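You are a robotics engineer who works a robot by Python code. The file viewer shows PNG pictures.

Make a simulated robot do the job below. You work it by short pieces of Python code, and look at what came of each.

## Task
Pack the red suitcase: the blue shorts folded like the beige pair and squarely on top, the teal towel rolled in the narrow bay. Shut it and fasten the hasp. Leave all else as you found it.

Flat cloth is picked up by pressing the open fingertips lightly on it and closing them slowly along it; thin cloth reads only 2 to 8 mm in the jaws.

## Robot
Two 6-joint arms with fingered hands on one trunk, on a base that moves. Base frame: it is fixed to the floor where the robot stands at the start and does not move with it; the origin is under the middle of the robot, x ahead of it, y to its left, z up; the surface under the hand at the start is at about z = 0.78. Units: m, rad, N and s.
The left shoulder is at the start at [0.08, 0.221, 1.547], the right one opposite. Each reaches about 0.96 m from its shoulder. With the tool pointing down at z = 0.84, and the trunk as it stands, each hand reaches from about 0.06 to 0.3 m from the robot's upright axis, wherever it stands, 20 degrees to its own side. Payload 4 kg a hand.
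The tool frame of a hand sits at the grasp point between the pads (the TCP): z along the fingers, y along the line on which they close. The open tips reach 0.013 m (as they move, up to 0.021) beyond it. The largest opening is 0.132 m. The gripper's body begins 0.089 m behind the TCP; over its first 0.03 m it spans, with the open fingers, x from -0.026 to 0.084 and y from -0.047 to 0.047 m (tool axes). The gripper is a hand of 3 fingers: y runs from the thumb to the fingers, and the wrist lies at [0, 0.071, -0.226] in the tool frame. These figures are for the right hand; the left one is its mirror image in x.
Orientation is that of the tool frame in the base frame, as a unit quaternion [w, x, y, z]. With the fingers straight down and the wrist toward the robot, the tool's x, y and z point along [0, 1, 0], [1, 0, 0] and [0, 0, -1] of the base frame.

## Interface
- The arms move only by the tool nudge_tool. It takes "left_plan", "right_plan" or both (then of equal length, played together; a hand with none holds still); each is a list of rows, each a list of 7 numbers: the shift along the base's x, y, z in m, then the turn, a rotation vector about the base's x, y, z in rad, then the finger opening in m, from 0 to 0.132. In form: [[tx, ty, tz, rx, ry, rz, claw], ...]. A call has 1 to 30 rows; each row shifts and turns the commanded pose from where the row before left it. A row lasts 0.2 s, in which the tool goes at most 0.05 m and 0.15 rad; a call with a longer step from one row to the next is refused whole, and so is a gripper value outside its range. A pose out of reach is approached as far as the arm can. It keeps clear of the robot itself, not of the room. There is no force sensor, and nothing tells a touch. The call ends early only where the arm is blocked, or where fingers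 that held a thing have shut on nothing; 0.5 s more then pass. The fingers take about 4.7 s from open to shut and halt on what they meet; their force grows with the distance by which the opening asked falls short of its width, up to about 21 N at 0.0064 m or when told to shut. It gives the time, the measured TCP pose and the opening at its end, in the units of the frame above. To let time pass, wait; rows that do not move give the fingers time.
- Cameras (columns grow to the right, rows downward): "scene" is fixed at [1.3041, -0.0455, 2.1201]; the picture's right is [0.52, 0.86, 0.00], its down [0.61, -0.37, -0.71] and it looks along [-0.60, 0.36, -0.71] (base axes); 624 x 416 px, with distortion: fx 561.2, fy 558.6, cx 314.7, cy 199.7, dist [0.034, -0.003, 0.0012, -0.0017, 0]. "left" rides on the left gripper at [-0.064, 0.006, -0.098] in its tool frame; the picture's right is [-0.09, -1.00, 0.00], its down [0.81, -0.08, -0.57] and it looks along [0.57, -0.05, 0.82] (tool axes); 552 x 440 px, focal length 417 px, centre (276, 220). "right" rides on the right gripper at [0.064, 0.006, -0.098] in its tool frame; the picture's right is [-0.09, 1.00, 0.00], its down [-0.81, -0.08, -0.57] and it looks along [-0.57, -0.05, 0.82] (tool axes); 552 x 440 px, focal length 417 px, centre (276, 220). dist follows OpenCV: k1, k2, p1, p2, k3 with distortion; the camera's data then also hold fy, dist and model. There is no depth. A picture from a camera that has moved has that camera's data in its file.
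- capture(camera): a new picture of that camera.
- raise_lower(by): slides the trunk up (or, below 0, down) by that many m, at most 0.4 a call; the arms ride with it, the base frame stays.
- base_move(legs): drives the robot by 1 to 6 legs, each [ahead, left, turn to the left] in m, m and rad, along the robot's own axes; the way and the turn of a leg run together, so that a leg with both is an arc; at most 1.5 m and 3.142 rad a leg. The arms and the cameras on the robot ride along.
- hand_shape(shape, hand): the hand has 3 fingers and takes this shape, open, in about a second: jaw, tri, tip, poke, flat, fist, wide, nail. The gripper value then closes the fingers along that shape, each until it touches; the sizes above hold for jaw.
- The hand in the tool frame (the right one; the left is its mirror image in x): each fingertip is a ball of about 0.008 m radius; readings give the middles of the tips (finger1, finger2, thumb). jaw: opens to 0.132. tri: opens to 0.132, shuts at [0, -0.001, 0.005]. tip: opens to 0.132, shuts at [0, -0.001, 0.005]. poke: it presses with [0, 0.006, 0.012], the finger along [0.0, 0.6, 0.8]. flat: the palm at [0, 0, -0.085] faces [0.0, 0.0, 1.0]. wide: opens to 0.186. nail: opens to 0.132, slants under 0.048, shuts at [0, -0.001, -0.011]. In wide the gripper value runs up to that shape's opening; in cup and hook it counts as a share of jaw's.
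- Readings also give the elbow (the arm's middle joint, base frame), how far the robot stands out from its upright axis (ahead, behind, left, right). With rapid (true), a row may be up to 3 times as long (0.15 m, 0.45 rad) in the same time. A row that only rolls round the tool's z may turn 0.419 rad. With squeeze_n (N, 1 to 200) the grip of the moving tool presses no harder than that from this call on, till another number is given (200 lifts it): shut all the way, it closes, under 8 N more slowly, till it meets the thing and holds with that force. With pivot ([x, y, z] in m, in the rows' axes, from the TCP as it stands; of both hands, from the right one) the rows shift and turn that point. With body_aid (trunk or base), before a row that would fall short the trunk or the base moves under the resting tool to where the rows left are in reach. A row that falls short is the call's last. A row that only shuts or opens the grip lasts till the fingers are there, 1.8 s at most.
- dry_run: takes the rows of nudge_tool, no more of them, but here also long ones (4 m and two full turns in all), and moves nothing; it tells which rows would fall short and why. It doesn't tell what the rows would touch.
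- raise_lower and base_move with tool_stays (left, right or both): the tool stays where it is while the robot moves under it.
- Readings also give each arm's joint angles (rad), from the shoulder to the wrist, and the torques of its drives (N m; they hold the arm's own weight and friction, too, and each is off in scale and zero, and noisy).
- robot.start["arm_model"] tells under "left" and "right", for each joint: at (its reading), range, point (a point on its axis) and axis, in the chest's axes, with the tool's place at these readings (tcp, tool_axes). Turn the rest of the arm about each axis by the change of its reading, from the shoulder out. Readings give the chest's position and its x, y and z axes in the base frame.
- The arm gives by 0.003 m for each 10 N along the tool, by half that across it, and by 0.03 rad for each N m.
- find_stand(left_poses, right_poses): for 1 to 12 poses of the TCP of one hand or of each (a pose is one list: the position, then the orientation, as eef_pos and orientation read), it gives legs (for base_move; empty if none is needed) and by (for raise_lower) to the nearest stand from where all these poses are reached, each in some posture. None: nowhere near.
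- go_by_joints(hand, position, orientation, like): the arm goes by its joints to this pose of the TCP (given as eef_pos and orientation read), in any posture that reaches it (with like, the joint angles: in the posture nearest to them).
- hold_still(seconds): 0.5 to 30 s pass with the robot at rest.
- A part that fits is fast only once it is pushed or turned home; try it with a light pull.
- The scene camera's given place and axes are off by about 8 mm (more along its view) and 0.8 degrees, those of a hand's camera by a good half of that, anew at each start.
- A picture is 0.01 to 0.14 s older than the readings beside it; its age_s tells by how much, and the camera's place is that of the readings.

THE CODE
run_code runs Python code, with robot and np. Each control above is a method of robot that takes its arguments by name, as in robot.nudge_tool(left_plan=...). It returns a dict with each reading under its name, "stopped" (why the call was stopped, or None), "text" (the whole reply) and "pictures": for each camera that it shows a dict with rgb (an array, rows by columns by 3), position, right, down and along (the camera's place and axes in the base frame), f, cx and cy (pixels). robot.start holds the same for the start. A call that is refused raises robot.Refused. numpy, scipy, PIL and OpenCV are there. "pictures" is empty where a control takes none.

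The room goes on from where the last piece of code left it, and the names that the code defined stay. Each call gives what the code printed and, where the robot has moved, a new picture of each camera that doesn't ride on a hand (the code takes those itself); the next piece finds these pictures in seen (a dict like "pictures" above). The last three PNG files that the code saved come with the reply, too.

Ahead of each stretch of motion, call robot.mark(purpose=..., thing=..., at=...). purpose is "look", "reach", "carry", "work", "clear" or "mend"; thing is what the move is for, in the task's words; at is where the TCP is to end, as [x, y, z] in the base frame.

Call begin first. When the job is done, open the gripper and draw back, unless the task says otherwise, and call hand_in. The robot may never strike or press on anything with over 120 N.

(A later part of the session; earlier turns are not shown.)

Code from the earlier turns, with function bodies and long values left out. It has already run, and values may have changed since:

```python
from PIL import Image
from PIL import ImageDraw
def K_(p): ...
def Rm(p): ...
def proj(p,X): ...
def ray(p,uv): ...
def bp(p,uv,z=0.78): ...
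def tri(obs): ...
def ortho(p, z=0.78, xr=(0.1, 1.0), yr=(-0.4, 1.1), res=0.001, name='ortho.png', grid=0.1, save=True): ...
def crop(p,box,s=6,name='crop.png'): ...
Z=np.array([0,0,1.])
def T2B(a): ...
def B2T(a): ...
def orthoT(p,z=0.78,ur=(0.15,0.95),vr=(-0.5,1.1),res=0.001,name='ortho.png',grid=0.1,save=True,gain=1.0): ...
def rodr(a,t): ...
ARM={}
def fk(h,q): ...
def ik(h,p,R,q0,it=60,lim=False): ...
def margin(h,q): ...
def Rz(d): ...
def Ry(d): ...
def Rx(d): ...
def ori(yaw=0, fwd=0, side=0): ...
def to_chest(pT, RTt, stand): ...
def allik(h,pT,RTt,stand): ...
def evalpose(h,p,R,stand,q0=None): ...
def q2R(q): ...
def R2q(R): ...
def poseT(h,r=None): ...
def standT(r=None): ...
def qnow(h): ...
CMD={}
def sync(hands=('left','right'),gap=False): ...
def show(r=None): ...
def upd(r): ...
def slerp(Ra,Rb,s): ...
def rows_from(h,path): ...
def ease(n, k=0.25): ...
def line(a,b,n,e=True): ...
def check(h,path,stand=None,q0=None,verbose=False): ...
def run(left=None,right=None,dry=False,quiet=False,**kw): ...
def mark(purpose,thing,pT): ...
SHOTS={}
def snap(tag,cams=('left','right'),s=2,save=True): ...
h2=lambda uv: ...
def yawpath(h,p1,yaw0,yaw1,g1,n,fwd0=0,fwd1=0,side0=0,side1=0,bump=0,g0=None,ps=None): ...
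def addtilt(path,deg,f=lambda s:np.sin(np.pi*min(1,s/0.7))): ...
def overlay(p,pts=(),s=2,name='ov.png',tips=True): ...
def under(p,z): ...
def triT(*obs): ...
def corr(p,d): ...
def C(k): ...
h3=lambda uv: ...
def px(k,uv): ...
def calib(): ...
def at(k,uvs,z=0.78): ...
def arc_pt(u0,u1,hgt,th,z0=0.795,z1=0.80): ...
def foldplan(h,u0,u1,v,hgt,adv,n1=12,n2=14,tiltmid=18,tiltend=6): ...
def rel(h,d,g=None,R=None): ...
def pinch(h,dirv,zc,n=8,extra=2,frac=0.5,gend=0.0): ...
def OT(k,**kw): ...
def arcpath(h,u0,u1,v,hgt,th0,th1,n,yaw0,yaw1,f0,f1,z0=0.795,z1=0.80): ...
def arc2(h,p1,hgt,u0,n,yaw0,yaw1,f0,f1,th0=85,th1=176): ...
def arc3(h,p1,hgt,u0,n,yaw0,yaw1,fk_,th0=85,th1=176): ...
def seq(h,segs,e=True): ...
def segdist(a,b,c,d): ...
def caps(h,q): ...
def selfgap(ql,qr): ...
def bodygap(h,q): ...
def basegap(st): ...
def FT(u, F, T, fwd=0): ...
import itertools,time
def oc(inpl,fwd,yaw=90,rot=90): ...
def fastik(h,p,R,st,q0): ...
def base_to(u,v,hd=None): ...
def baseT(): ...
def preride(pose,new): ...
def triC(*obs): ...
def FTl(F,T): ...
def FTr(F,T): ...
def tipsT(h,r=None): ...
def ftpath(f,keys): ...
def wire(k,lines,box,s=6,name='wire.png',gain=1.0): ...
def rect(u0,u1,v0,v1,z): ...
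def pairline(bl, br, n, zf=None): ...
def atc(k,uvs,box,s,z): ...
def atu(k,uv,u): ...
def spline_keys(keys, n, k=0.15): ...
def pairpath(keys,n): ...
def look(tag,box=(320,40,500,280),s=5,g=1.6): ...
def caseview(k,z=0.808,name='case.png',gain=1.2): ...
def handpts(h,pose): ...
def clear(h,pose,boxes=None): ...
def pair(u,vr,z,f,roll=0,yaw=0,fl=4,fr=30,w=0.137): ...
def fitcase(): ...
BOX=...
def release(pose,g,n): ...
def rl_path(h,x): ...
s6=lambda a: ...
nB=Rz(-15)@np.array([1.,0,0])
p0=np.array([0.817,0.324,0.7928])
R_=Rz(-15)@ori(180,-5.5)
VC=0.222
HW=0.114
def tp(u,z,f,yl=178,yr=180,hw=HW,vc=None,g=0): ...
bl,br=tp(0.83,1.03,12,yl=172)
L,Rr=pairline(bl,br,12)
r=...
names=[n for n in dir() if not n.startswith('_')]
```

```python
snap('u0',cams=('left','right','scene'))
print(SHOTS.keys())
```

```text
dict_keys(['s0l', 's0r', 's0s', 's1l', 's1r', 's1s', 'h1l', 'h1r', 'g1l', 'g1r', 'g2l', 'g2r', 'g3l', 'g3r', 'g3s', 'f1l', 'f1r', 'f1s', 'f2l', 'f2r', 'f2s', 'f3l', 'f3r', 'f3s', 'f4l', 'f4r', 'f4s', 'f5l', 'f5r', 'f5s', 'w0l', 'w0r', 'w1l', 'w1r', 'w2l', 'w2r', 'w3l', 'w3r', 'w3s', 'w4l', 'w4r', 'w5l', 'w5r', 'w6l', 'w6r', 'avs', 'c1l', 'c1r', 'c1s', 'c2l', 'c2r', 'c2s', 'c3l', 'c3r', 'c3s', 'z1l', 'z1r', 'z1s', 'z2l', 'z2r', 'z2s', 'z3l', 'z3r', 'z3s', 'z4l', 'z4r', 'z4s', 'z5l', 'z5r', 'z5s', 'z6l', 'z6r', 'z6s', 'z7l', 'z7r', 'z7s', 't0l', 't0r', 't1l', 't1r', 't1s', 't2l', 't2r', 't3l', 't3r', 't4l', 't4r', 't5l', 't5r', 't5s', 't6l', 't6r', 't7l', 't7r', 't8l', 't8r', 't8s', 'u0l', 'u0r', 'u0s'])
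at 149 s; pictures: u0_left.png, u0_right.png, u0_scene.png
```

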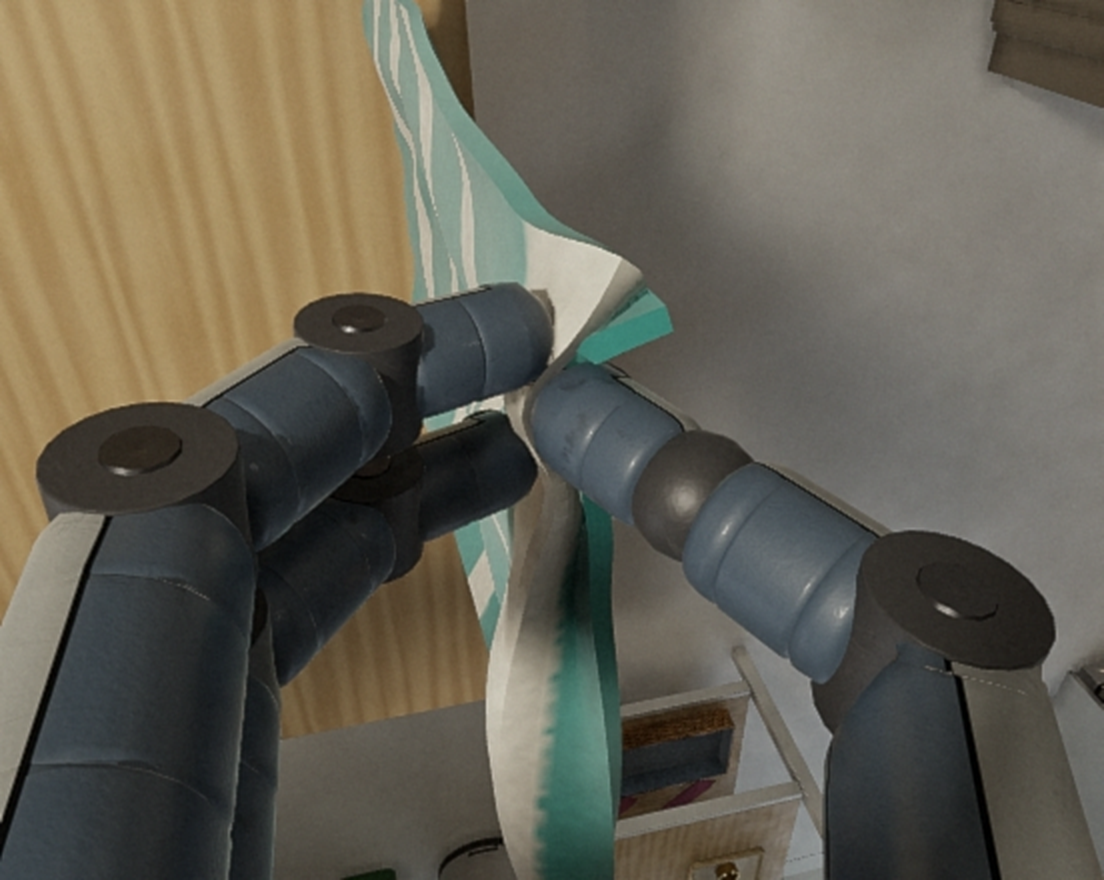

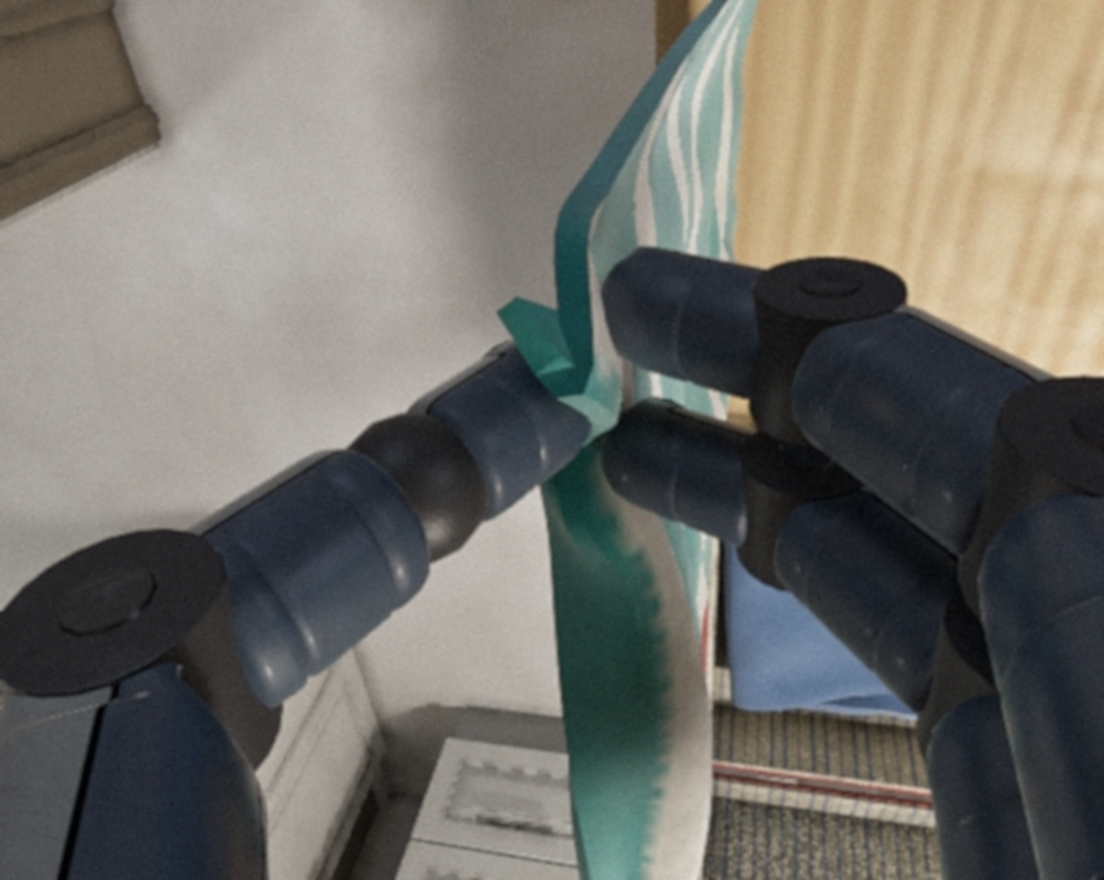

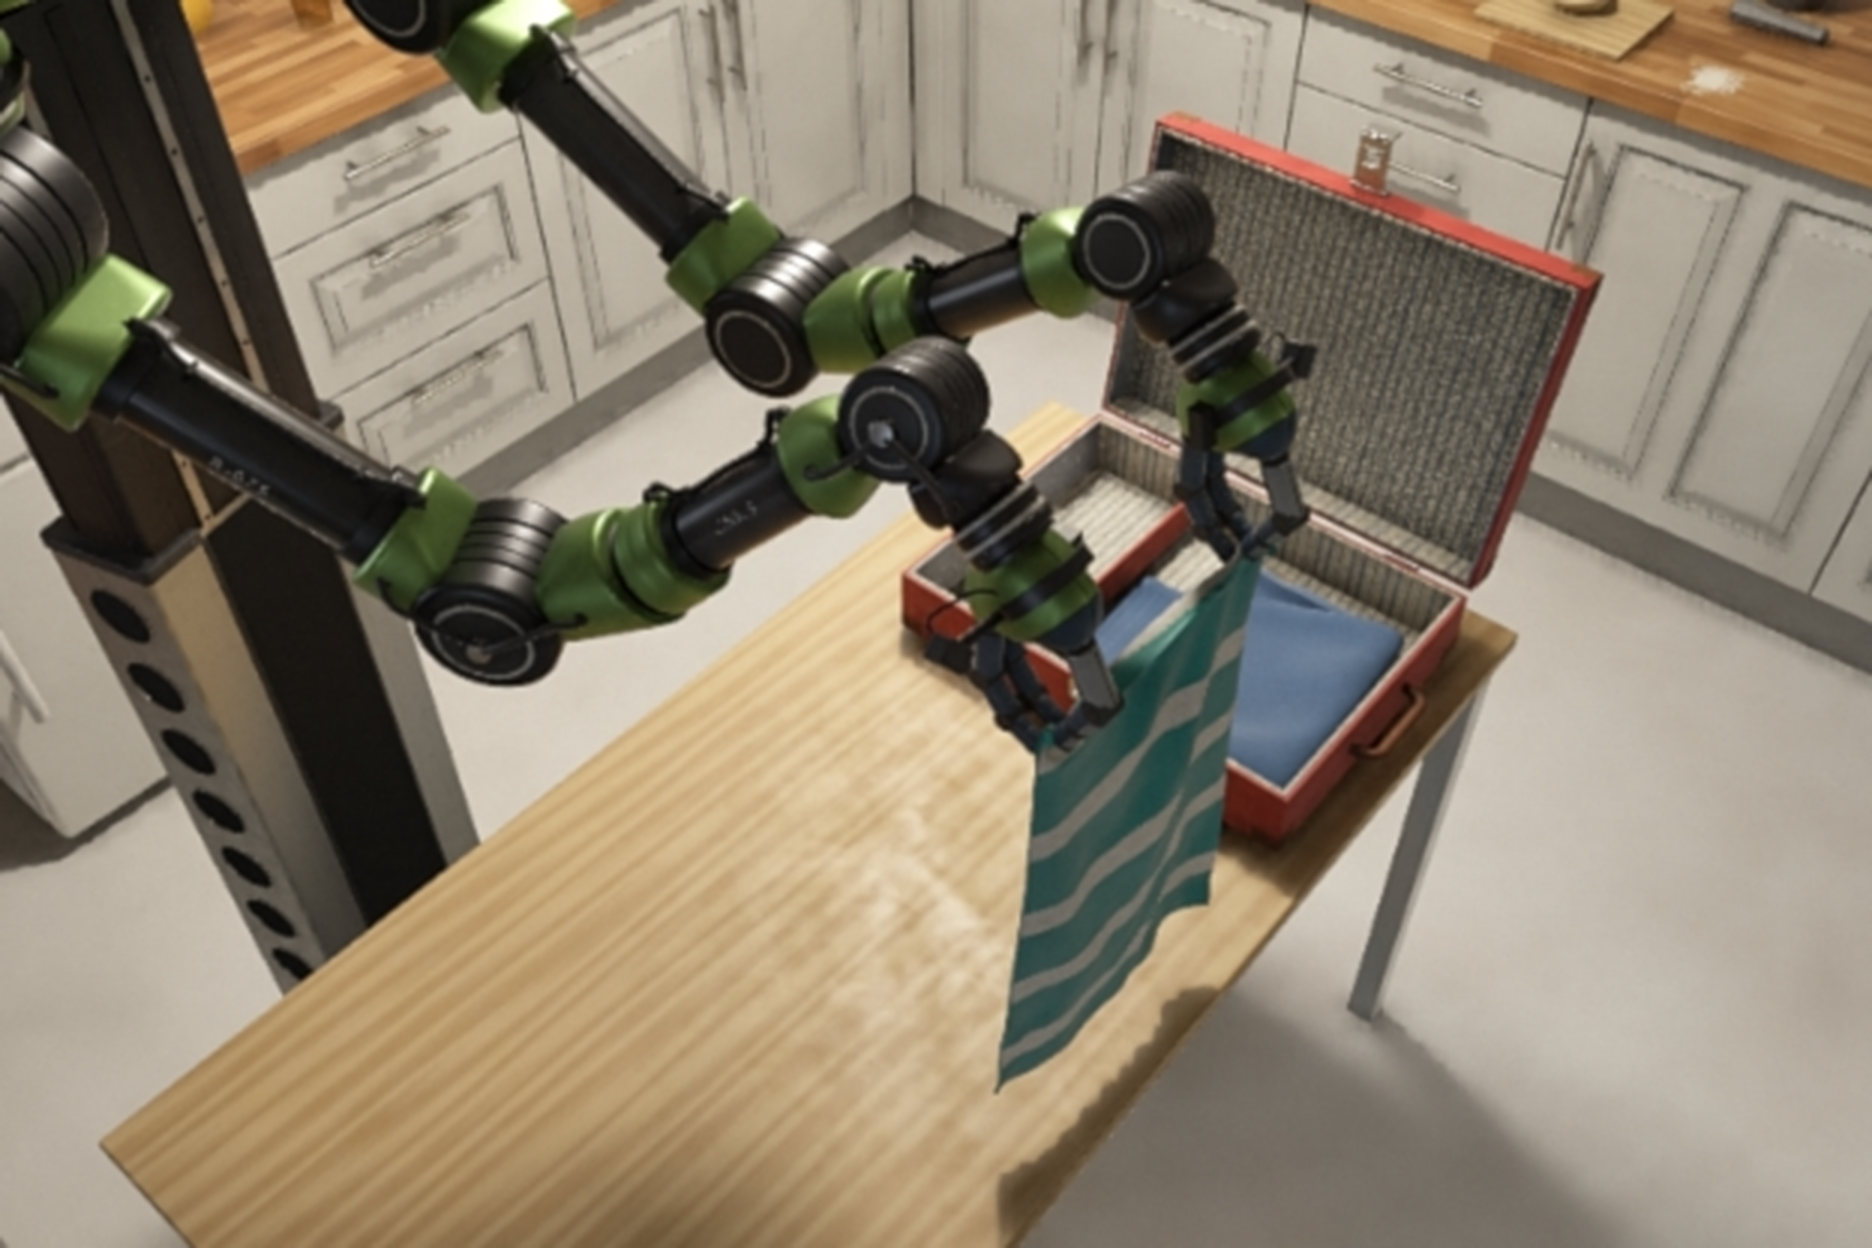

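```python
for u_ in (0.81,0.83,0.85):
    print(u_,atu('u0s',(998,1090),u_),atu('u0s',(1210,904),u_),atu('u0s',(1040,755),u_),atu('u0s',(1260,560),u_))
print(triC(('u0s',(1210,904)),('u0l',(365,0))) if False else '')
print(BOX)
```

```text
0.81 [0.81  0.082 0.856] [0.81  0.421 0.743] [0.81  0.116 1.259] [0.81  0.397 1.232]
0.83 [0.83  0.055 0.918] [0.83  0.377 0.81 ] [0.83  0.088 1.301] [0.83  0.355 1.276]
0.85 [0.85  0.028 0.98 ] [0.85  0.334 0.877] [0.85  0.059 1.343] [0.85  0.313 1.319]

{'front': ((0.355, 0.841), (0.494, 0.505), (0.78, 0.866)), 'back': ((0.355, 0.841), (0.839, 0.85), (0.78, 0.866)), 'near': ((0.355, 0.365), (0.495, 0.85), (0.78, 0.866)), 'far': ((0.831, 0.841), (0.495, 0.85), (0.78, 0.866)), 'div': ((0.504, 0.513), (0.5, 0.84), (0.78, 0.842)), 'table': ((0.222, 0.883), (-0.409, 0.915), (0.75, 0.78))}
at 149 s; pictures: none, as the robot has not moved
```

```python
for h in ('left','right'):
    m=ARM[h]; print(h,'pt',np.round(m['pt'],3).tolist(),'\nax',np.round(m['ax'],3).tolist(),'\nrng',np.round(m['rng'],2).tolist(),'\ntcp',np.round(m['tcp'],3),'R',np.round(m['R'],3).tolist())
    print('j7 axis in tool',np.round(m['R'].T@m['ax'][5],3), 'q',np.round(qnow(h),2))
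```

```text
left pt [[0.074, 0.22, 0.104], [0.075, 0.22, 0.0], [0.284, 0.269, -0.309], [0.377, 0.291, -0.375], [0.595, 0.342, -0.438], [0.55, 0.342, -0.492]] 
ax [[-0.003, -0.001, 1.0], [0.228, -0.974, 0.0], [0.228, -0.974, 0.0], [-0.937, -0.22, 0.27], [0.184, -0.971, -0.153], [0.639, -0.0, 0.769]] 
rng [[-1.87, 1.87], [-1.15, 2.16], [0.03, 2.57], [-2.86, 2.86], [-2.01, 2.01], [-3.0, 3.0]] 
tcp [ 0.525  0.342 -0.664] R [[-0.0, 1.0, 0.005], [1.0, 0.0, 0.001], [0.0, 0.005, -1.0]]
j7 axis in tool [-0.     0.643 -0.766] q [-0.06  0.81  1.39  0.24 -1.32  2.86]
right pt [[0.074, -0.222, 0.104], [0.075, -0.222, 0.0], [0.346, -0.176, -0.257], [0.443, -0.16, -0.319], [0.666, -0.122, -0.373], [0.621, -0.122, -0.427]] 
ax [[0.003, 0.001, -1.0], [0.166, -0.986, 0.0], [0.166, -0.986, 0.0], [0.96, 0.161, -0.229], [0.138, -0.984, -0.114], [-0.638, -0.001, -0.77]] 
rng [[-1.87, 1.87], [-1.15, 2.16], [0.03, 2.57], [-2.86, 2.86], [-2.01, 2.01], [-3.0, 3.0]] 
tcp [ 0.597 -0.122 -0.599] R [[-0.001, 1.0, 0.007], [1.0, 0.001, -0.0], [-0.0, 0.007, -1.0]]
j7 axis in tool [ 0.    -0.643  0.766] q [-0.31  0.73  1.54 -0.44 -1.45 -2.72]
at 149 s; pictures: none, as the robot has not moved
```

```python
def rollscore(st,uw,yl,yr,hw=0.085,fs=(10,25,40,50,40,25,10,-10,-25,-40,-50),z=0.81,vc=None,verbose=False):
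    ql,qr=qnow('left'),qnow('right'); worst=9;mj=0;sg=9;bg=9;ez=9;first=True
    for f in fs:
        pl,pr=tp(uw,z,f,yl,yr,hw,vc)
        a=fastik('left',pl[0],pl[1],st,ql); b=fastik('right',pr[0],pr[1],st,qr)
        if a is None or b is None: return None
        if not first: mj=max(mj,np.abs(a-ql).max(),np.abs(b-qr).max())
        first=False; ql,qr=a,b
        worst=min(worst,margin('left',ql).min(),margin('right',qr).min())
        if f in (50,10,-50):
            sg=min(sg,selfgap(ql,qr)[0]); bg=min(bg,bodygap('left',ql),bodygap('right',qr))
        ez=min(ez,fk('left',ql)[2][2][2]+st[3],fk('right',qr)[2][2][2]+st[3])
        if verbose: print(f,np.round(ql,2),np.round(qr,2))
    return round(worst,2),round(mj,2),sg,bg,round(ez,2)
t0=time.time();res=[]
for u0 in (-0.12,-0.03,0.06):
  for v0 in (-0.1,-0.03,0.03):
    for hd in (14,28):
      for cz in (1.25,1.35,1.45):
        for uw in (0.5,):
          for yl in (168,176):
            s=rollscore((u0,v0,hd,cz),uw,yl,180)
            if s: res.append((s,(u0,v0,hd,cz,uw,yl)))
print(time.time()-t0)
res.sort(key=lambda r:-min(r[0][0],0.3)+0.1*r[0][1]-min(r[0][2],0.03))
for r in res[:25]: print(r)
```

```text
4.11657190322876
((np.float64(0.28), np.float64(0.57), np.float64(0.047), np.float64(-0.011), np.float64(0.97)), (0.06, -0.1, 28, 1.35, 0.5, 168))
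((np.float64(0.25), np.float64(0.44), np.float64(0.032), np.float64(-0.037), np.float64(0.97)), (0.06, -0.1, 14, 1.35, 0.5, 168))
((np.float64(0.25), np.float64(0.69), np.float64(0.046), np.float64(-0.026), np.float64(1.07)), (0.06, -0.03, 14, 1.45, 0.5, 168))
((np.float64(0.23), np.float64(0.5), np.float64(0.029), np.float64(-0.037), np.float64(0.97)), (0.06, -0.1, 14, 1.35, 0.5, 176))
((np.float64(0.21), np.float64(0.54), np.float64(0.047), np.float64(-0.009), np.float64(0.97)), (0.06, -0.03, 14, 1.35, 0.5, 168))
((np.float64(0.2), np.float64(0.51), np.float64(0.039), np.float64(-0.011), np.float64(0.97)), (0.06, -0.1, 28, 1.35, 0.5, 176))
((np.float64(0.2), np.float64(0.53), np.float64(0.047), np.float64(0.019), np.float64(0.97)), (0.06, -0.03, 28, 1.35, 0.5, 168))
((np.float64(0.17), np.float64(0.4), np.float64(0.046), np.float64(-0.008), np.float64(0.87)), (-0.03, -0.03, 14, 1.25, 0.5, 168))
((np.float64(0.11), np.float64(0.61), np.float64(0.037), np.float64(-0.009), np.float64(0.97)), (0.06, -0.03, 14, 1.35, 0.5, 176))
((np.float64(0.15), np.float64(1.02), np.float64(0.045), np.float64(0.014), np.float64(1.07)), (0.06, 0.03, 14, 1.45, 0.5, 168))
((np.float64(0.08), np.float64(0.44), np.float64(0.036), np.float64(-0.008), np.float64(0.87)), (-0.03, -0.03, 14, 1.25, 0.5, 176))
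((np.float64(0.08), np.float64(0.45), np.float64(0.044), np.float64(0.023), np.float64(0.87)), (-0.03, 0.03, 14, 1.25, 0.5, 168))
((np.float64(0.11), np.float64(0.76), np.float64(0.045), np.float64(0.02), np.float64(0.97)), (0.06, 0.03, 28, 1.35, 0.5, 168))
((np.float64(0.1), np.float64(0.69), np.float64(0.045), np.float64(0.017), np.float64(0.97)), (0.06, 0.03, 14, 1.35, 0.5, 168))
((np.float64(0.09), np.float64(0.62), np.float64(0.037), np.float64(0.019), np.float64(0.97)), (0.06, -0.03, 28, 1.35, 0.5, 176))
((np.float64(0.11), np.float64(0.84), np.float64(0.036), np.float64(-0.026), np.float64(1.07)), (0.06, -0.03, 14, 1.45, 0.5, 176))
((np.float64(0.01), np.float64(0.34), np.float64(0.046), np.float64(-0.007), np.float64(0.87)), (0.06, -0.1, 28, 1.25, 0.5, 168))
((np.float64(0.01), np.float64(0.36), np.float64(0.04), np.float64(-0.007), np.float64(0.87)), (0.06, -0.1, 28, 1.25, 0.5, 176))
((np.float64(-0.02), np.float64(0.37), np.float64(0.029), np.float64(-0.037), np.float64(0.87)), (0.06, -0.1, 14, 1.25, 0.5, 176))
((np.float64(-0.02), np.float64(0.43), np.float64(0.034), np.float64(0.023), np.float64(0.87)), (-0.03, 0.03, 14, 1.25, 0.5, 176))
((np.float64(-0.04), np.float64(0.35), np.float64(0.032), np.float64(-0.037), np.float64(0.87)), (0.06, -0.1, 14, 1.25, 0.5, 168))
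((np.float64(-0.05), np.float64(0.45), np.float64(0.038), np.float64(-0.007), np.float64(0.87)), (0.06, -0.03, 14, 1.25, 0.5, 176))
((np.float64(-0.0), np.float64(0.97), np.float64(0.035), np.float64(0.017), np.float64(0.97)), (0.06, 0.03, 14, 1.35, 0.5, 176))
((np.float64(-0.0), np.float64(1.08), np.float64(0.035), np.float64(0.019), np.float64(0.97)), (0.06, 0.03, 28, 1.35, 0.5, 176))
((np.float64(-0.07), np.float64(0.39), np.float64(0.047), np.float64(-0.007), np.float64(0.87)), (0.06, -0.03, 14, 1.25, 0.5, 168))
at 149 s; pictures: none, as the robot has not moved
```

```python
def sheet(keys,name,cols=3,s=1.2):
    ims=[Image.fromarray(SHOTS[k]['rgb']) for k in keys]; w=int(624*s);hh=int(440*s)
    S_=Image.new('RGB',(w*cols,hh*((len(ims)+cols-1)//cols)))
    for i,(k,im) in enumerate(zip(keys,ims)):
        im=im.resize((int(im.width*s),int(im.height*s)),Image.LANCZOS); S_.paste(im,((i%cols)*w,(i//cols)*hh)); ImageDraw.Draw(S_).text(((i%cols)*w+5,(i//cols)*hh+5),k,fill=(255,0,0))
    S_.save(name)
sheet(['t0l','t0r','t1s','t2l','t2r','t5s'],'a.png',s=1.0)
sheet(['t4l','t4r','t5l','t5r','t6l','t6r'],'b.png',s=1.0)
import shutil
print(shutil.which('gcc'),shutil.which('cc'))
try:
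    import numba; print('numba')
except Exception as e: print(e)
```

```text
None None
No module named 'numba'
at 149 s; pictures: a.png, b.png
```

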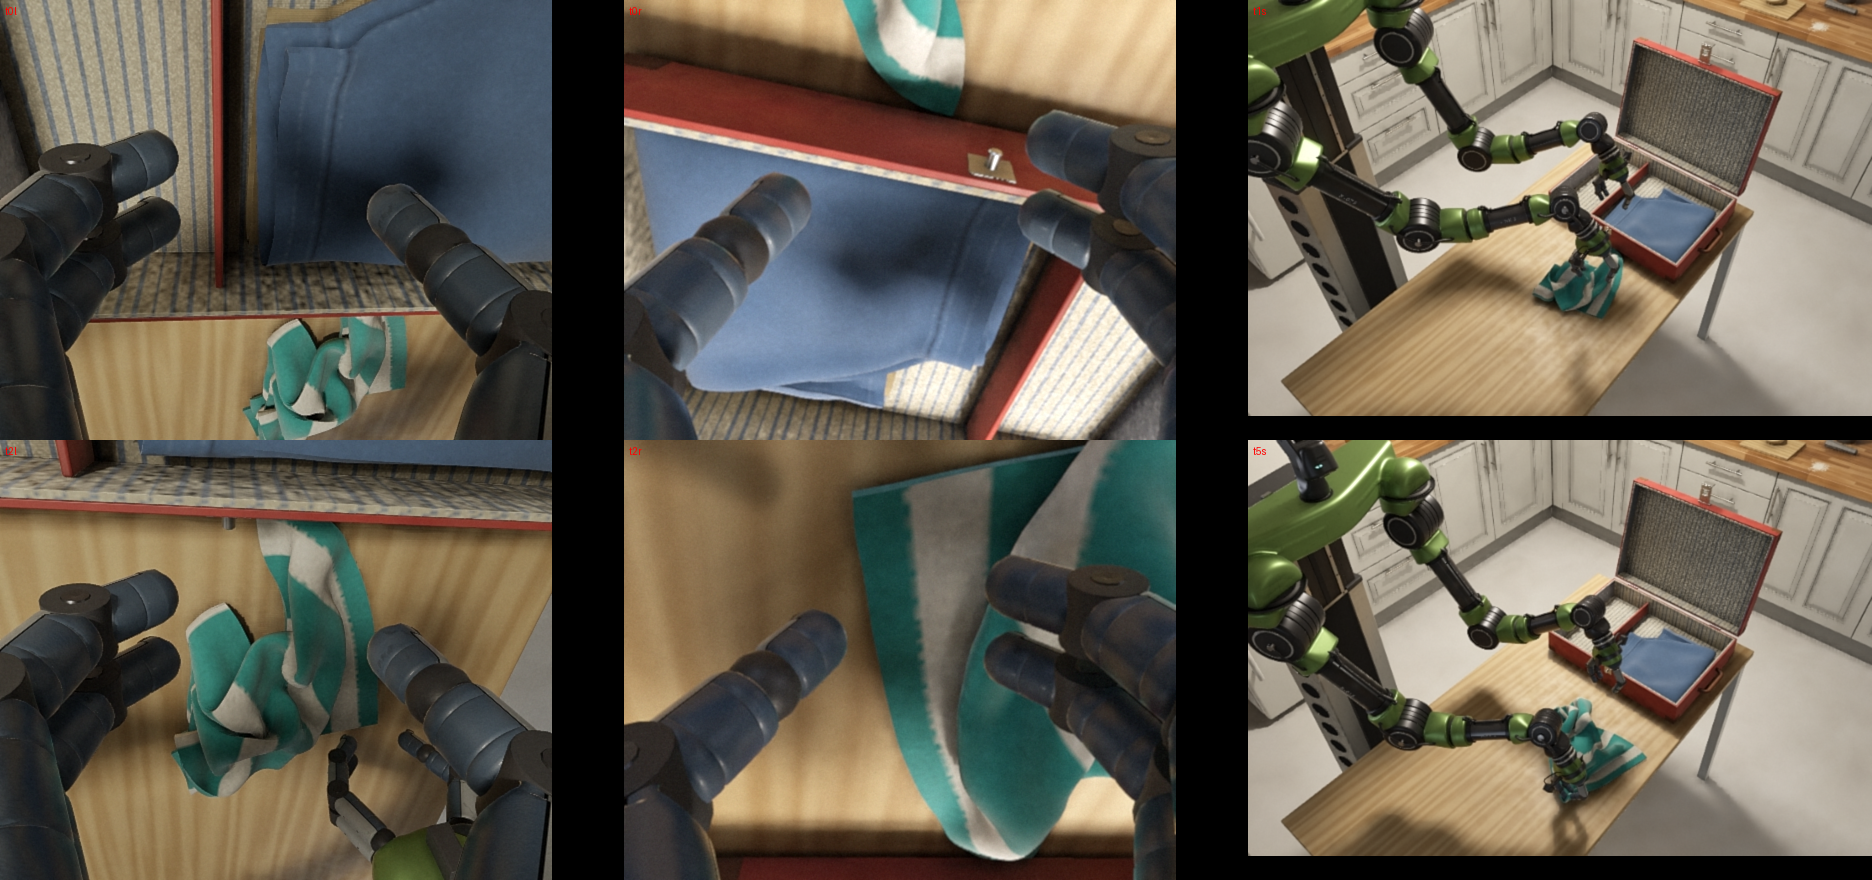

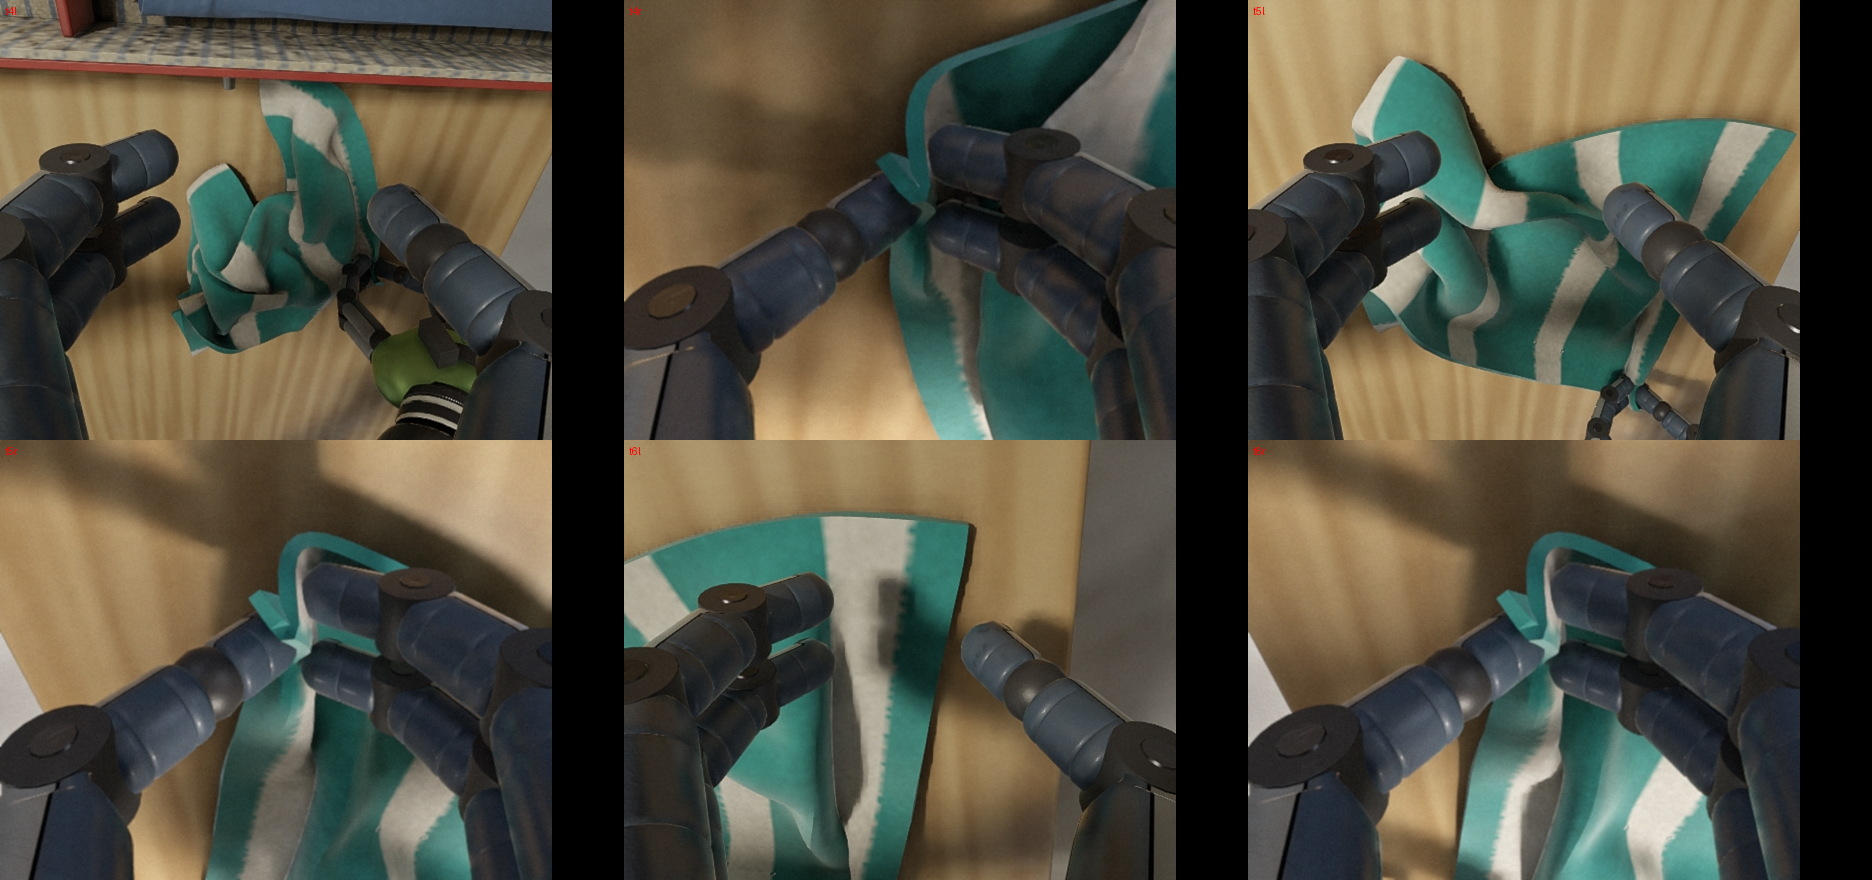

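```python
class Cl:
    def __init__(s,Lg=0.02,N=34,Ltot=0.495,t=0.0045,mu_t=0.5,mu_c=0.5,mu_f=1.0):
        s.N=N;s.l=Ltot/(N-1);s.rho=0.11;s.m=s.rho*s.l;s.kb=s.rho*9.81*Lg**3/s.l;s.t=t;s.ks=3000.;s.kc=3000.;s.kf=150.;s.mu=(mu_t,mu_c,mu_f)
        s.x=np.c_[np.arange(N)*s.l,np.full(N,t/2)];s.v=np.zeros((N,2));s.h=0.025;s.fr=None;s.S=None;s.pins=None;s.frames=[]
        i,j=np.meshgrid(np.arange(N),np.arange(N-1),indexing='ij'); s.mask=(i<j-1)|(i>j+2)
    def copy(s):
        import copy; o=copy.copy(s); o.x=s.x.copy(); o.v=s.v.copy(); o.frames=[]; return o
    @staticmethod
    def digits(u,z,f,g):
        o=max(g,0.004)/2;w=min(1,g/0.132)
        ch=np.array([(0.008+o,0.0045),(0.029+o*0.72,-0.012-0.005*w),(0.045+o*0.35,-0.04-0.003*w),(0.036,-0.089)])
        P_=[];r=[]
        for i,n in enumerate((5,4,4)):
            for t in np.arange(n)/n: P_.append(ch[i]*(1-t)+ch[i+1]*t); r.append(0.008 if i==0 else 0.0105)
        P_=np.array(P_);a=np.radians(f); zt=np.array([np.sin(a),-np.cos(a)]); yt=np.array([-np.cos(a),-np.sin(a)])
        return np.vstack([np.array([u,z])+sg*P_[:,:1]*yt+P_[:,1:]*zt for sg in (1,-1)]),np.r_[r,r]
    def ps(s,P_,x):
        a=x[:-1];e=x[1:]-a;d=P_[:,None]-a[None];t=np.clip((d*e).sum(2)/(e*e).sum(1),0,1);w=d-t[...,None]*e;return t,w,np.sqrt((w*w).sum(2))+1e-12
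    def contacts(s,x,S,full=True):
        N=s.N;pen=[];k=[];W=[];n=[];mu=[];sid=[]
        i=np.nonzero(x[:,1]<s.t/2)[0]; pen.append(s.t/2-x[i,1]);k.append(np.full(len(i),s.kc))
        if full: w=np.zeros((len(i),N));w[np.arange(len(i)),i]=1;W.append(w);n.append(np.tile([0.,1.],(len(i),1)));mu.append(np.full(len(i),s.mu[0]));sid.append(np.full(len(i),-1))
        t,v,d=s.ps(x,x);i,j=np.nonzero(s.mask&(d<s.t));pen.append(s.t-d[i,j]);k.append(np.full(len(i),s.kc))
        if full: w=np.zeros((len(i),N));r=np.arange(len(i));w[r,i]=1;w[r,j]-=1-t[i,j];w[r,j+1]-=t[i,j];W.append(w);n.append(v[i,j]/d[i,j][:,None]);mu.append(np.full(len(i),s.mu[1]));sid.append(np.full(len(i),-1))
        if S is not None:
            t,v,d=s.ps(S[0],x);i,j=np.nonzero(d<S[1][:,None]+s.t/2);pen.append(S[1][i]+s.t/2-d[i,j]);k.append(np.full(len(i),s.kf))
            if full: w=np.zeros((len(i),N));r=np.arange(len(i));w[r,j]=1-t[i,j];w[r,j+1]=t[i,j];W.append(w);n.append(-v[i,j]/d[i,j][:,None]);mu.append(np.full(len(i),s.mu[2]));sid.append(i)
        if full: return np.concatenate(pen),np.concatenate(k),np.vstack(W),np.vstack(n),np.concatenate(mu),np.concatenate(sid)
        return np.concatenate(pen),np.concatenate(k)
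    def ang(s,x):
        e=x[1:]-x[:-1];return e,np.arctan2(e[:-1,0]*e[1:,1]-e[:-1,1]*e[1:,0],(e[:-1]*e[1:]).sum(1))
    def step(s,S=None,pins=None):
        N=s.N;h=s.h;x0=s.x;xt=x0+h*s.v*0.6;xt[:,1]-=9.81*h*h;M=s.m/h/h;eps=4e-4*h
        pen,k,W,n,mu,sid=s.contacts(x0,s.S);lam=mu*k*pen;tg=np.c_[-n[:,1],n[:,0]];T_=(W[:,:,None]*tg[:,None,:]).reshape(len(pen),2*N);off=np.zeros(len(pen))
        if S is not None and s.S is not None: off=np.where(sid>=0,((S[0]-s.S[0])[sid]*tg).sum(1),0)
        def En(x):
            e,th=s.ang(x);p_,k_=s.contacts(x,S,False);u=T_@(x-x0).ravel()-off
            E=.5*M*((x-xt)**2).sum()+.5*s.ks*((np.linalg.norm(e,axis=1)-s.l)**2).sum()+.5*s.kb*(th**2).sum()+.5*(k_*p_*p_).sum()+(lam*np.sqrt(u*u+eps*eps)).sum()
            if pins: E+=.5*200*sum(((x[i]-p)**2).sum() for i,p in pins)
            return E
        x=x0.copy();E=En(x);r=np.arange(N-1);r2=np.arange(N-2)
        for it in range(40):
            e,th=s.ang(x);L_=np.linalg.norm(e,axis=1);d=e/L_[:,None];pp=np.c_[-d[:,1],d[:,0]]
            Js=np.zeros((N-1,N,2));Js[r,r]=-d;Js[r,r+1]=d;Js=Js.reshape(N-1,-1)
            Ja=np.zeros((N-1,N,2));Ja[r,r]=-pp/L_[:,None];Ja[r,r+1]=pp/L_[:,None];Ja=Ja.reshape(N-1,-1);Jb=Ja[1:]-Ja[:-1]
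            p_,k_,W_,n_,_,_=s.contacts(x,S);Jc=(W_[:,:,None]*n_[:,None,:]).reshape(len(p_),2*N);u=T_@(x-x0).ravel()-off;su=np.sqrt(u*u+eps*eps)
            g=M*(x-xt).ravel()+s.ks*Js.T@(L_-s.l)+s.kb*Jb.T@th-Jc.T@(k_*p_)+T_.T@(lam*u/su)
            H=M*np.eye(2*N)+s.ks*Js.T@Js+s.kb*Jb.T@Jb+(Jc.T*k_)@Jc+(T_.T*(lam/su))@T_+(Ja.T*(np.maximum(0,s.ks*(L_-s.l))*L_))@Ja
            if pins:
                for i,p in pins: g[2*i:2*i+2]+=200*(x[i]-p);H[2*i,2*i]+=200;H[2*i+1,2*i+1]+=200
            dx=-np.linalg.solve(H,g).reshape(N,2);mx=np.abs(dx).max()
            if mx<3e-6 and it>1: break
            a=min(1,0.0015/mx)
            for _ in range(12):
                E2=En(x+a*dx)
                if E2<=E: break
                a*=0.4
            x=x+a*dx;E=E2
        s.v=(x-x0)/h;s.x=x;s.S=S
    def move(s,keys,pin=False,snapn=1,vmax=0.0016):
        # keys: (u,z,f,g), z above the table
        for b in keys:
            a=np.array(s.hp);b=np.array(b,float);n=int(max(3,np.abs(s.digits(*a)[0][[0,13]]-s.digits(*b)[0][[0,13]]).max()/vmax,abs(a[2]-b[2])/2.5))
            for i in range(n):
                p=a+(b-a)*(i+1)/n;S=s.digits(*p);pins=None
                if pin:
                    an=np.radians(p[2]);zt=np.array([np.sin(an),-np.cos(an)]);pins=[(1,p[:2]+zt*0.004),(2,p[:2]+zt*(0.004+s.l))]
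                s.step(S,pins)
            s.hp=b
            if snapn: s.frames.append((s.x.copy(),S))
    def rest(s,n=20):
        for i in range(n): s.step(s.S)
        s.frames.append((s.x.copy(),s.S))
    def turn(s): return round(float(np.degrees(s.ang(s.x)[1].sum())))
def strip(rowsF,name='sim.png',w=170,hh=130,sc=800):
    n=max(len(f) for f in rowsF);I_=Image.new('RGB',(w*n,hh*len(rowsF)),'white');
    for j,F_ in enumerate(rowsF):
        for i,(x,S) in enumerate(F_):
            im=Image.new('RGB',(w*2,hh*2),'white');d=ImageDraw.Draw(im);u0=x[:,0].min()-0.04;f=lambda p:(2*(p[0]-u0)*sc,2*(hh-12-p[1]*sc))
            d.line([(0,2*(hh-12)),(2*w,2*(hh-12))],fill='brown');d.line([(0,0),(0,2*hh)],fill='gray')
            if S is not None:
                for p,r in zip(*S): a=f(p);d.ellipse([a[0]-2*r*sc,a[1]-2*r*sc,a[0]+2*r*sc,a[1]+2*r*sc],fill=(170,170,200))
            d.line([f(p) for p in x],fill=(0,130,120),width=5);a=f(x[0]);d.ellipse([a[0]-4,a[1]-4,a[0]+4,a[1]+4],fill='red')
            im=im.resize((w,hh),Image.LANCZOS);ImageDraw.Draw(im).text((2,hh-11),f'{x[:,0].min():.3f}',fill='black');I_.paste(im,(i*w,j*hh))
    I_.save(name)
def start(Lg,**kw):
    c=Cl(Lg,**kw);H0=0.105;x=[]
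    sarr=np.arange(c.N)*c.l-c.l;R_=0.025;top=H0-0.004
    for a in sarr:
        if a<top-R_-c.t/2: x.append((0,top-a))
        elif a<top-R_-c.t/2+np.pi*R_/2: b=(a-(top-R_-c.t/2))/R_;x.append((R_-R_*np.cos(b),R_+c.t/2-R_*np.sin(b)))
        else: x.append((R_+a-(top-R_-c.t/2+np.pi*R_/2),c.t/2))
    c.x=np.array(x);c.hp=(0,H0,0,0.006);c.move([(0,H0,0,0.006)]*3,pin=True,snapn=0);return c
t0=time.time();rowsF=[]
for Lg in (0.015,0.02,0.026):
    c=start(Lg);c.move([(0,0.07,0,0.006),(0.03,0.06,-20,0.006),(0.07,0.045,-35,0.006),(0.095,0.022,-40,0.006)],pin=True)
    c.move([(0.10,0.03,-40,0.03),(0.115,0.075,-20,0.04)]);c.rest();rowsF.append(c.frames);print(Lg,c.turn(),time.time()-t0)
strip(rowsF)
```

```text
0.015 180 0.7572274208068848
0.02 180 1.4215412139892578
0.026 180 2.145031213760376
at 149 s; pictures: sim.png
```

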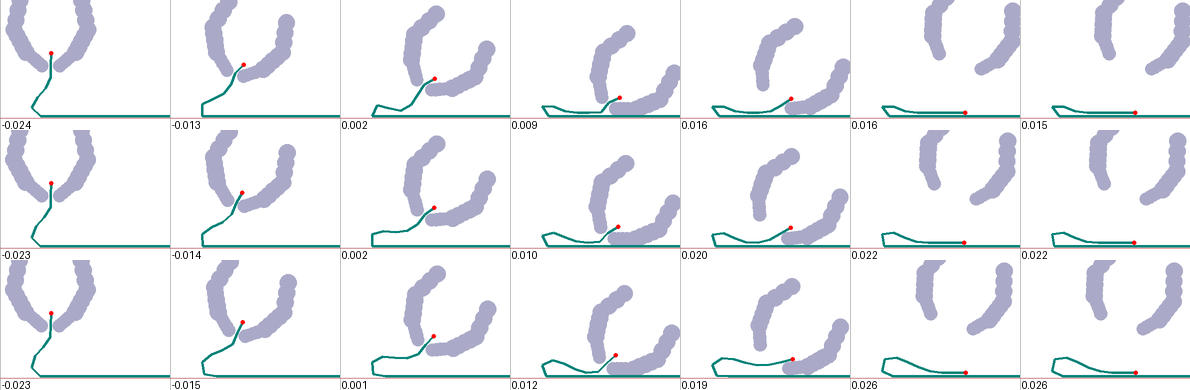

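```python
def from_tip(which,u,z,f,g):
    # TCP so that the ball of the near ('f') or far ('t') digit is at (u,z)
    a=np.radians(f);zt=np.array([np.sin(a),-np.cos(a)]);yt=np.array([-np.cos(a),-np.sin(a)]);o=max(g,0.004)/2+0.008
    p=np.array([u,z])-(1 if which=='f' else -1)*o*yt-0.0045*zt;return (p[0],p[1],f,g)
def two_tips(F_,T_):
    F_=np.array(F_);T_=np.array(T_);d=T_-F_;f=np.degrees(np.arctan2(d[1],d[0]));g=np.linalg.norm(d)-0.016;return from_tip('f',*F_,f,g)
def geo(c):
    x=c.x;up=x[x[:,1]>c.t*1.2];return x[:,0].min(),up[:,0].max(),x[:,1].max()
def firstfold(Lg,fl=0.085,**kw):
    c=start(Lg,**kw);d=(0.095-fl)
    c.move([(0,0.07-d,0,0.006),(0.03-d*0.3,0.06-d*0.8,-20,0.006),(0.07-d*0.8,0.045-d*0.3,-35,0.006),(0.095-d*1.0,0.022,-40,0.006)],pin=True,snapn=0)
    c.move([(0.10-d,0.03,-40,0.03),(0.115-d,0.075,-20,0.04)],snapn=0);c.rest();return c
def flip(c,k,depth=0.03,f1=-40,adv=None):
    un,uf,hb=geo(c);w=uf-un;nl=k+1
    zT=c.t*nl+0.008+0.004*k
    a=two_tips((un-0.022,0.0095),(un+depth,zT+0.012));up=(a[0],a[1]+0.06,a[2],a[3])
    c.hp=up;c.S=c.digits(*up);g=c.t*(2*k)-0.002
    b=two_tips((un-0.02,0.0095),(un+depth,zT))
    sp=g+0.016;dz=min(zT-0.0095,sp*0.6);b2=two_tips((un+depth-np.sqrt(sp*sp-dz*dz),0.0095),(un+depth,0.0095+dz))
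    c.move([a,b],snapn=0);c.frames.append((c.x.copy(),c.S));c.move([b2])
    r=(w-depth*0.8) if adv is None else adv;cx=b2[0]+r
    e=from_tip('t',cx+r+0.008,0.016,f1,g)
    c.move([(cx-r*0.7,0.02+r*0.7,5,g),(cx,0.02+r,-15,g),(cx+r*0.7,0.02+r*0.7,-32,g),e])
    c.move([from_tip('t',cx+r+0.035,0.018,f1,g+0.035),from_tip('t',cx+r+0.045,0.07,f1*0.5,g+0.04)]);c.rest()
for Lg in (0.018,0.028):
    t0=time.time();c=firstfold(Lg);rowsF=[]
    for k in (1,2,3,4):
        flip(c,k);rowsF.append(c.frames);c.frames=c.frames[-1:];print(Lg,k,c.turn(),np.round(geo(c),3),round(time.time()-t0,1))
    strip(rowsF,f'sim{int(Lg*1000)}.png')
```

```text
0.018 1 180 [0.027 0.126 0.015] 1.4
0.018 2 180 [0.038 0.136 0.015] 2.1
0.018 3 180 [0.041 0.139 0.015] 2.7
0.018 4 180 [0.041 0.139 0.015] 3.2
0.028 1 363 [0.106 0.193 0.04 ] 2.6
0.028 2 360 [0.115 0.201 0.041] 4.8
0.028 3 360 [0.121 0.207 0.04 ] 5.6
0.028 4 360 [0.12  0.207 0.04 ] 6.1
at 149 s; pictures: sim18.png, sim28.png
```

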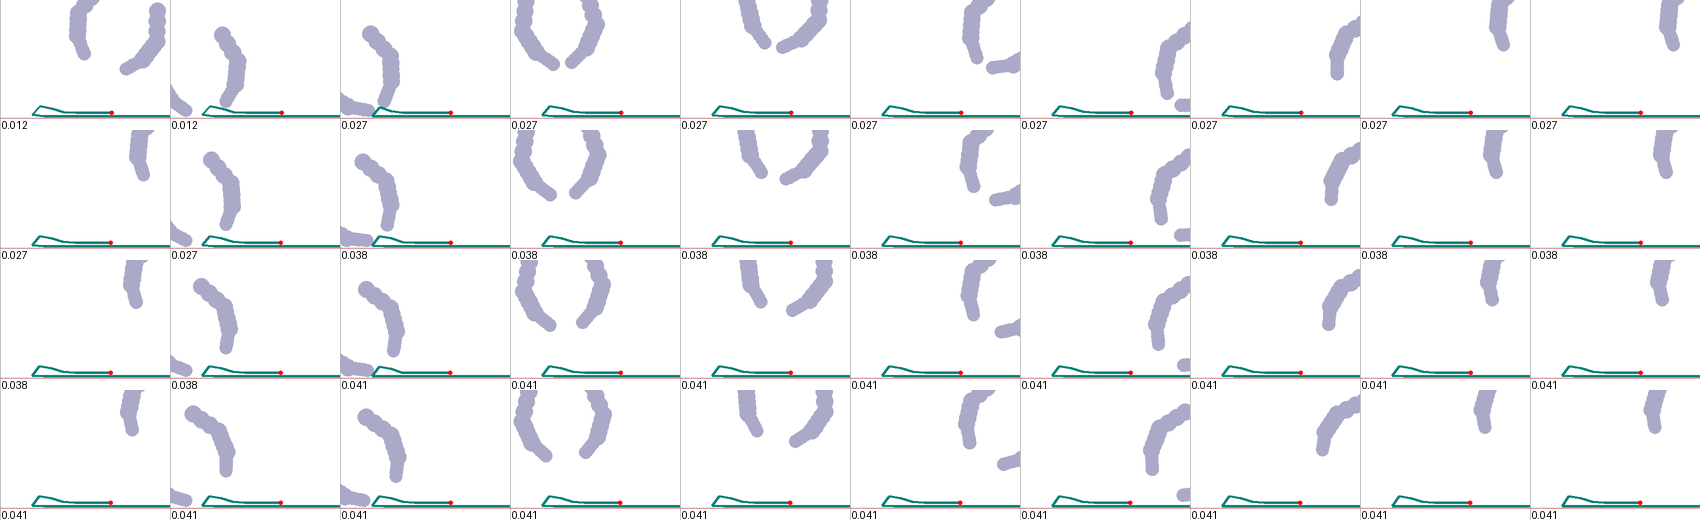

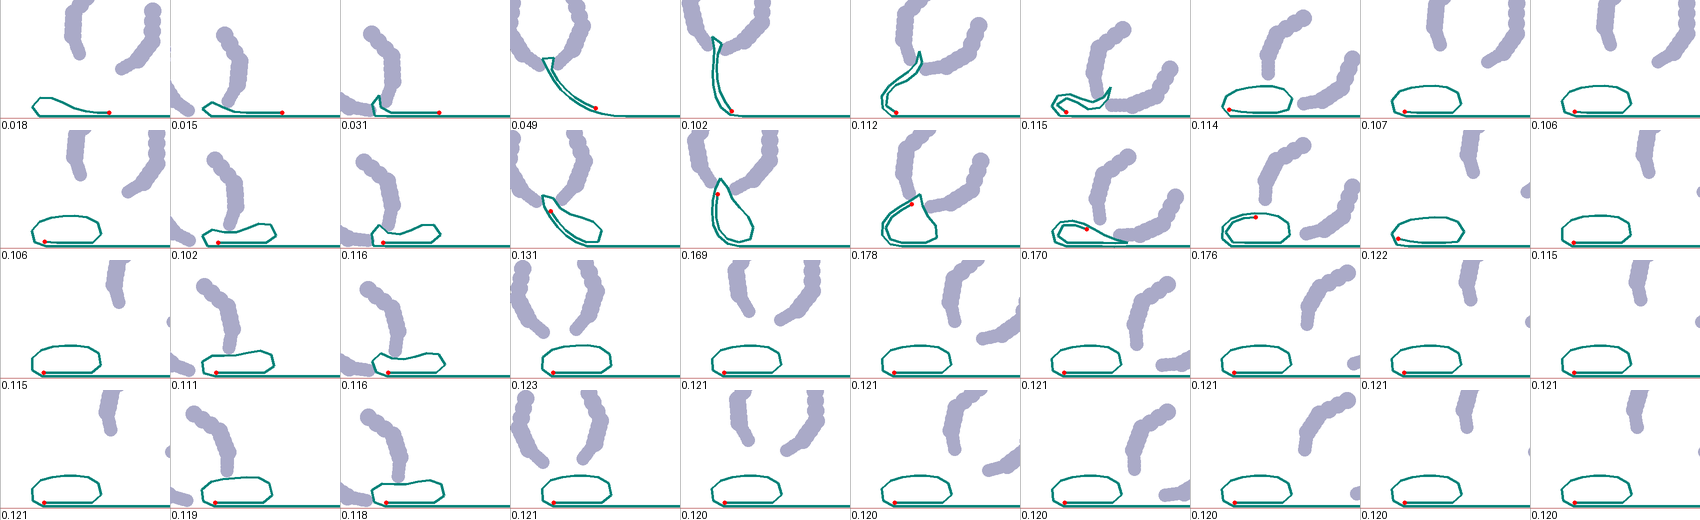

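```python
t0=time.time();res=[]
for u0 in (-0.12,-0.07,-0.02):
  for v0 in (-0.06,0.0,0.05):
    for hd in (14,25):
      for cz in (1.3,1.36,1.42):
          for yl in (168,174):
            ss=[rollscore((u0,v0,hd,cz),uw,yl,180,hw=0.08,fs=fs) for uw,fs in ((0.40,(10,25,10,-10,-25,-45)),(0.58,(10,30,10,-10,-25,-45)))]
            if all(ss): res.append((tuple(float(f(a,b)) for f,a,b in zip((min,max,min,min,min),*ss)),(u0,v0,hd,cz,yl)))
print(time.time()-t0)
res.sort(key=lambda r:-min(r[0][0],0.2)+0.1*r[0][1]-min(r[0][2],0.03)-2*min(r[0][3],0.03))
for r in res[:30]: print(r)
```

```text
5.431381464004517
at 149 s; pictures: none, as the robot has not moved
```

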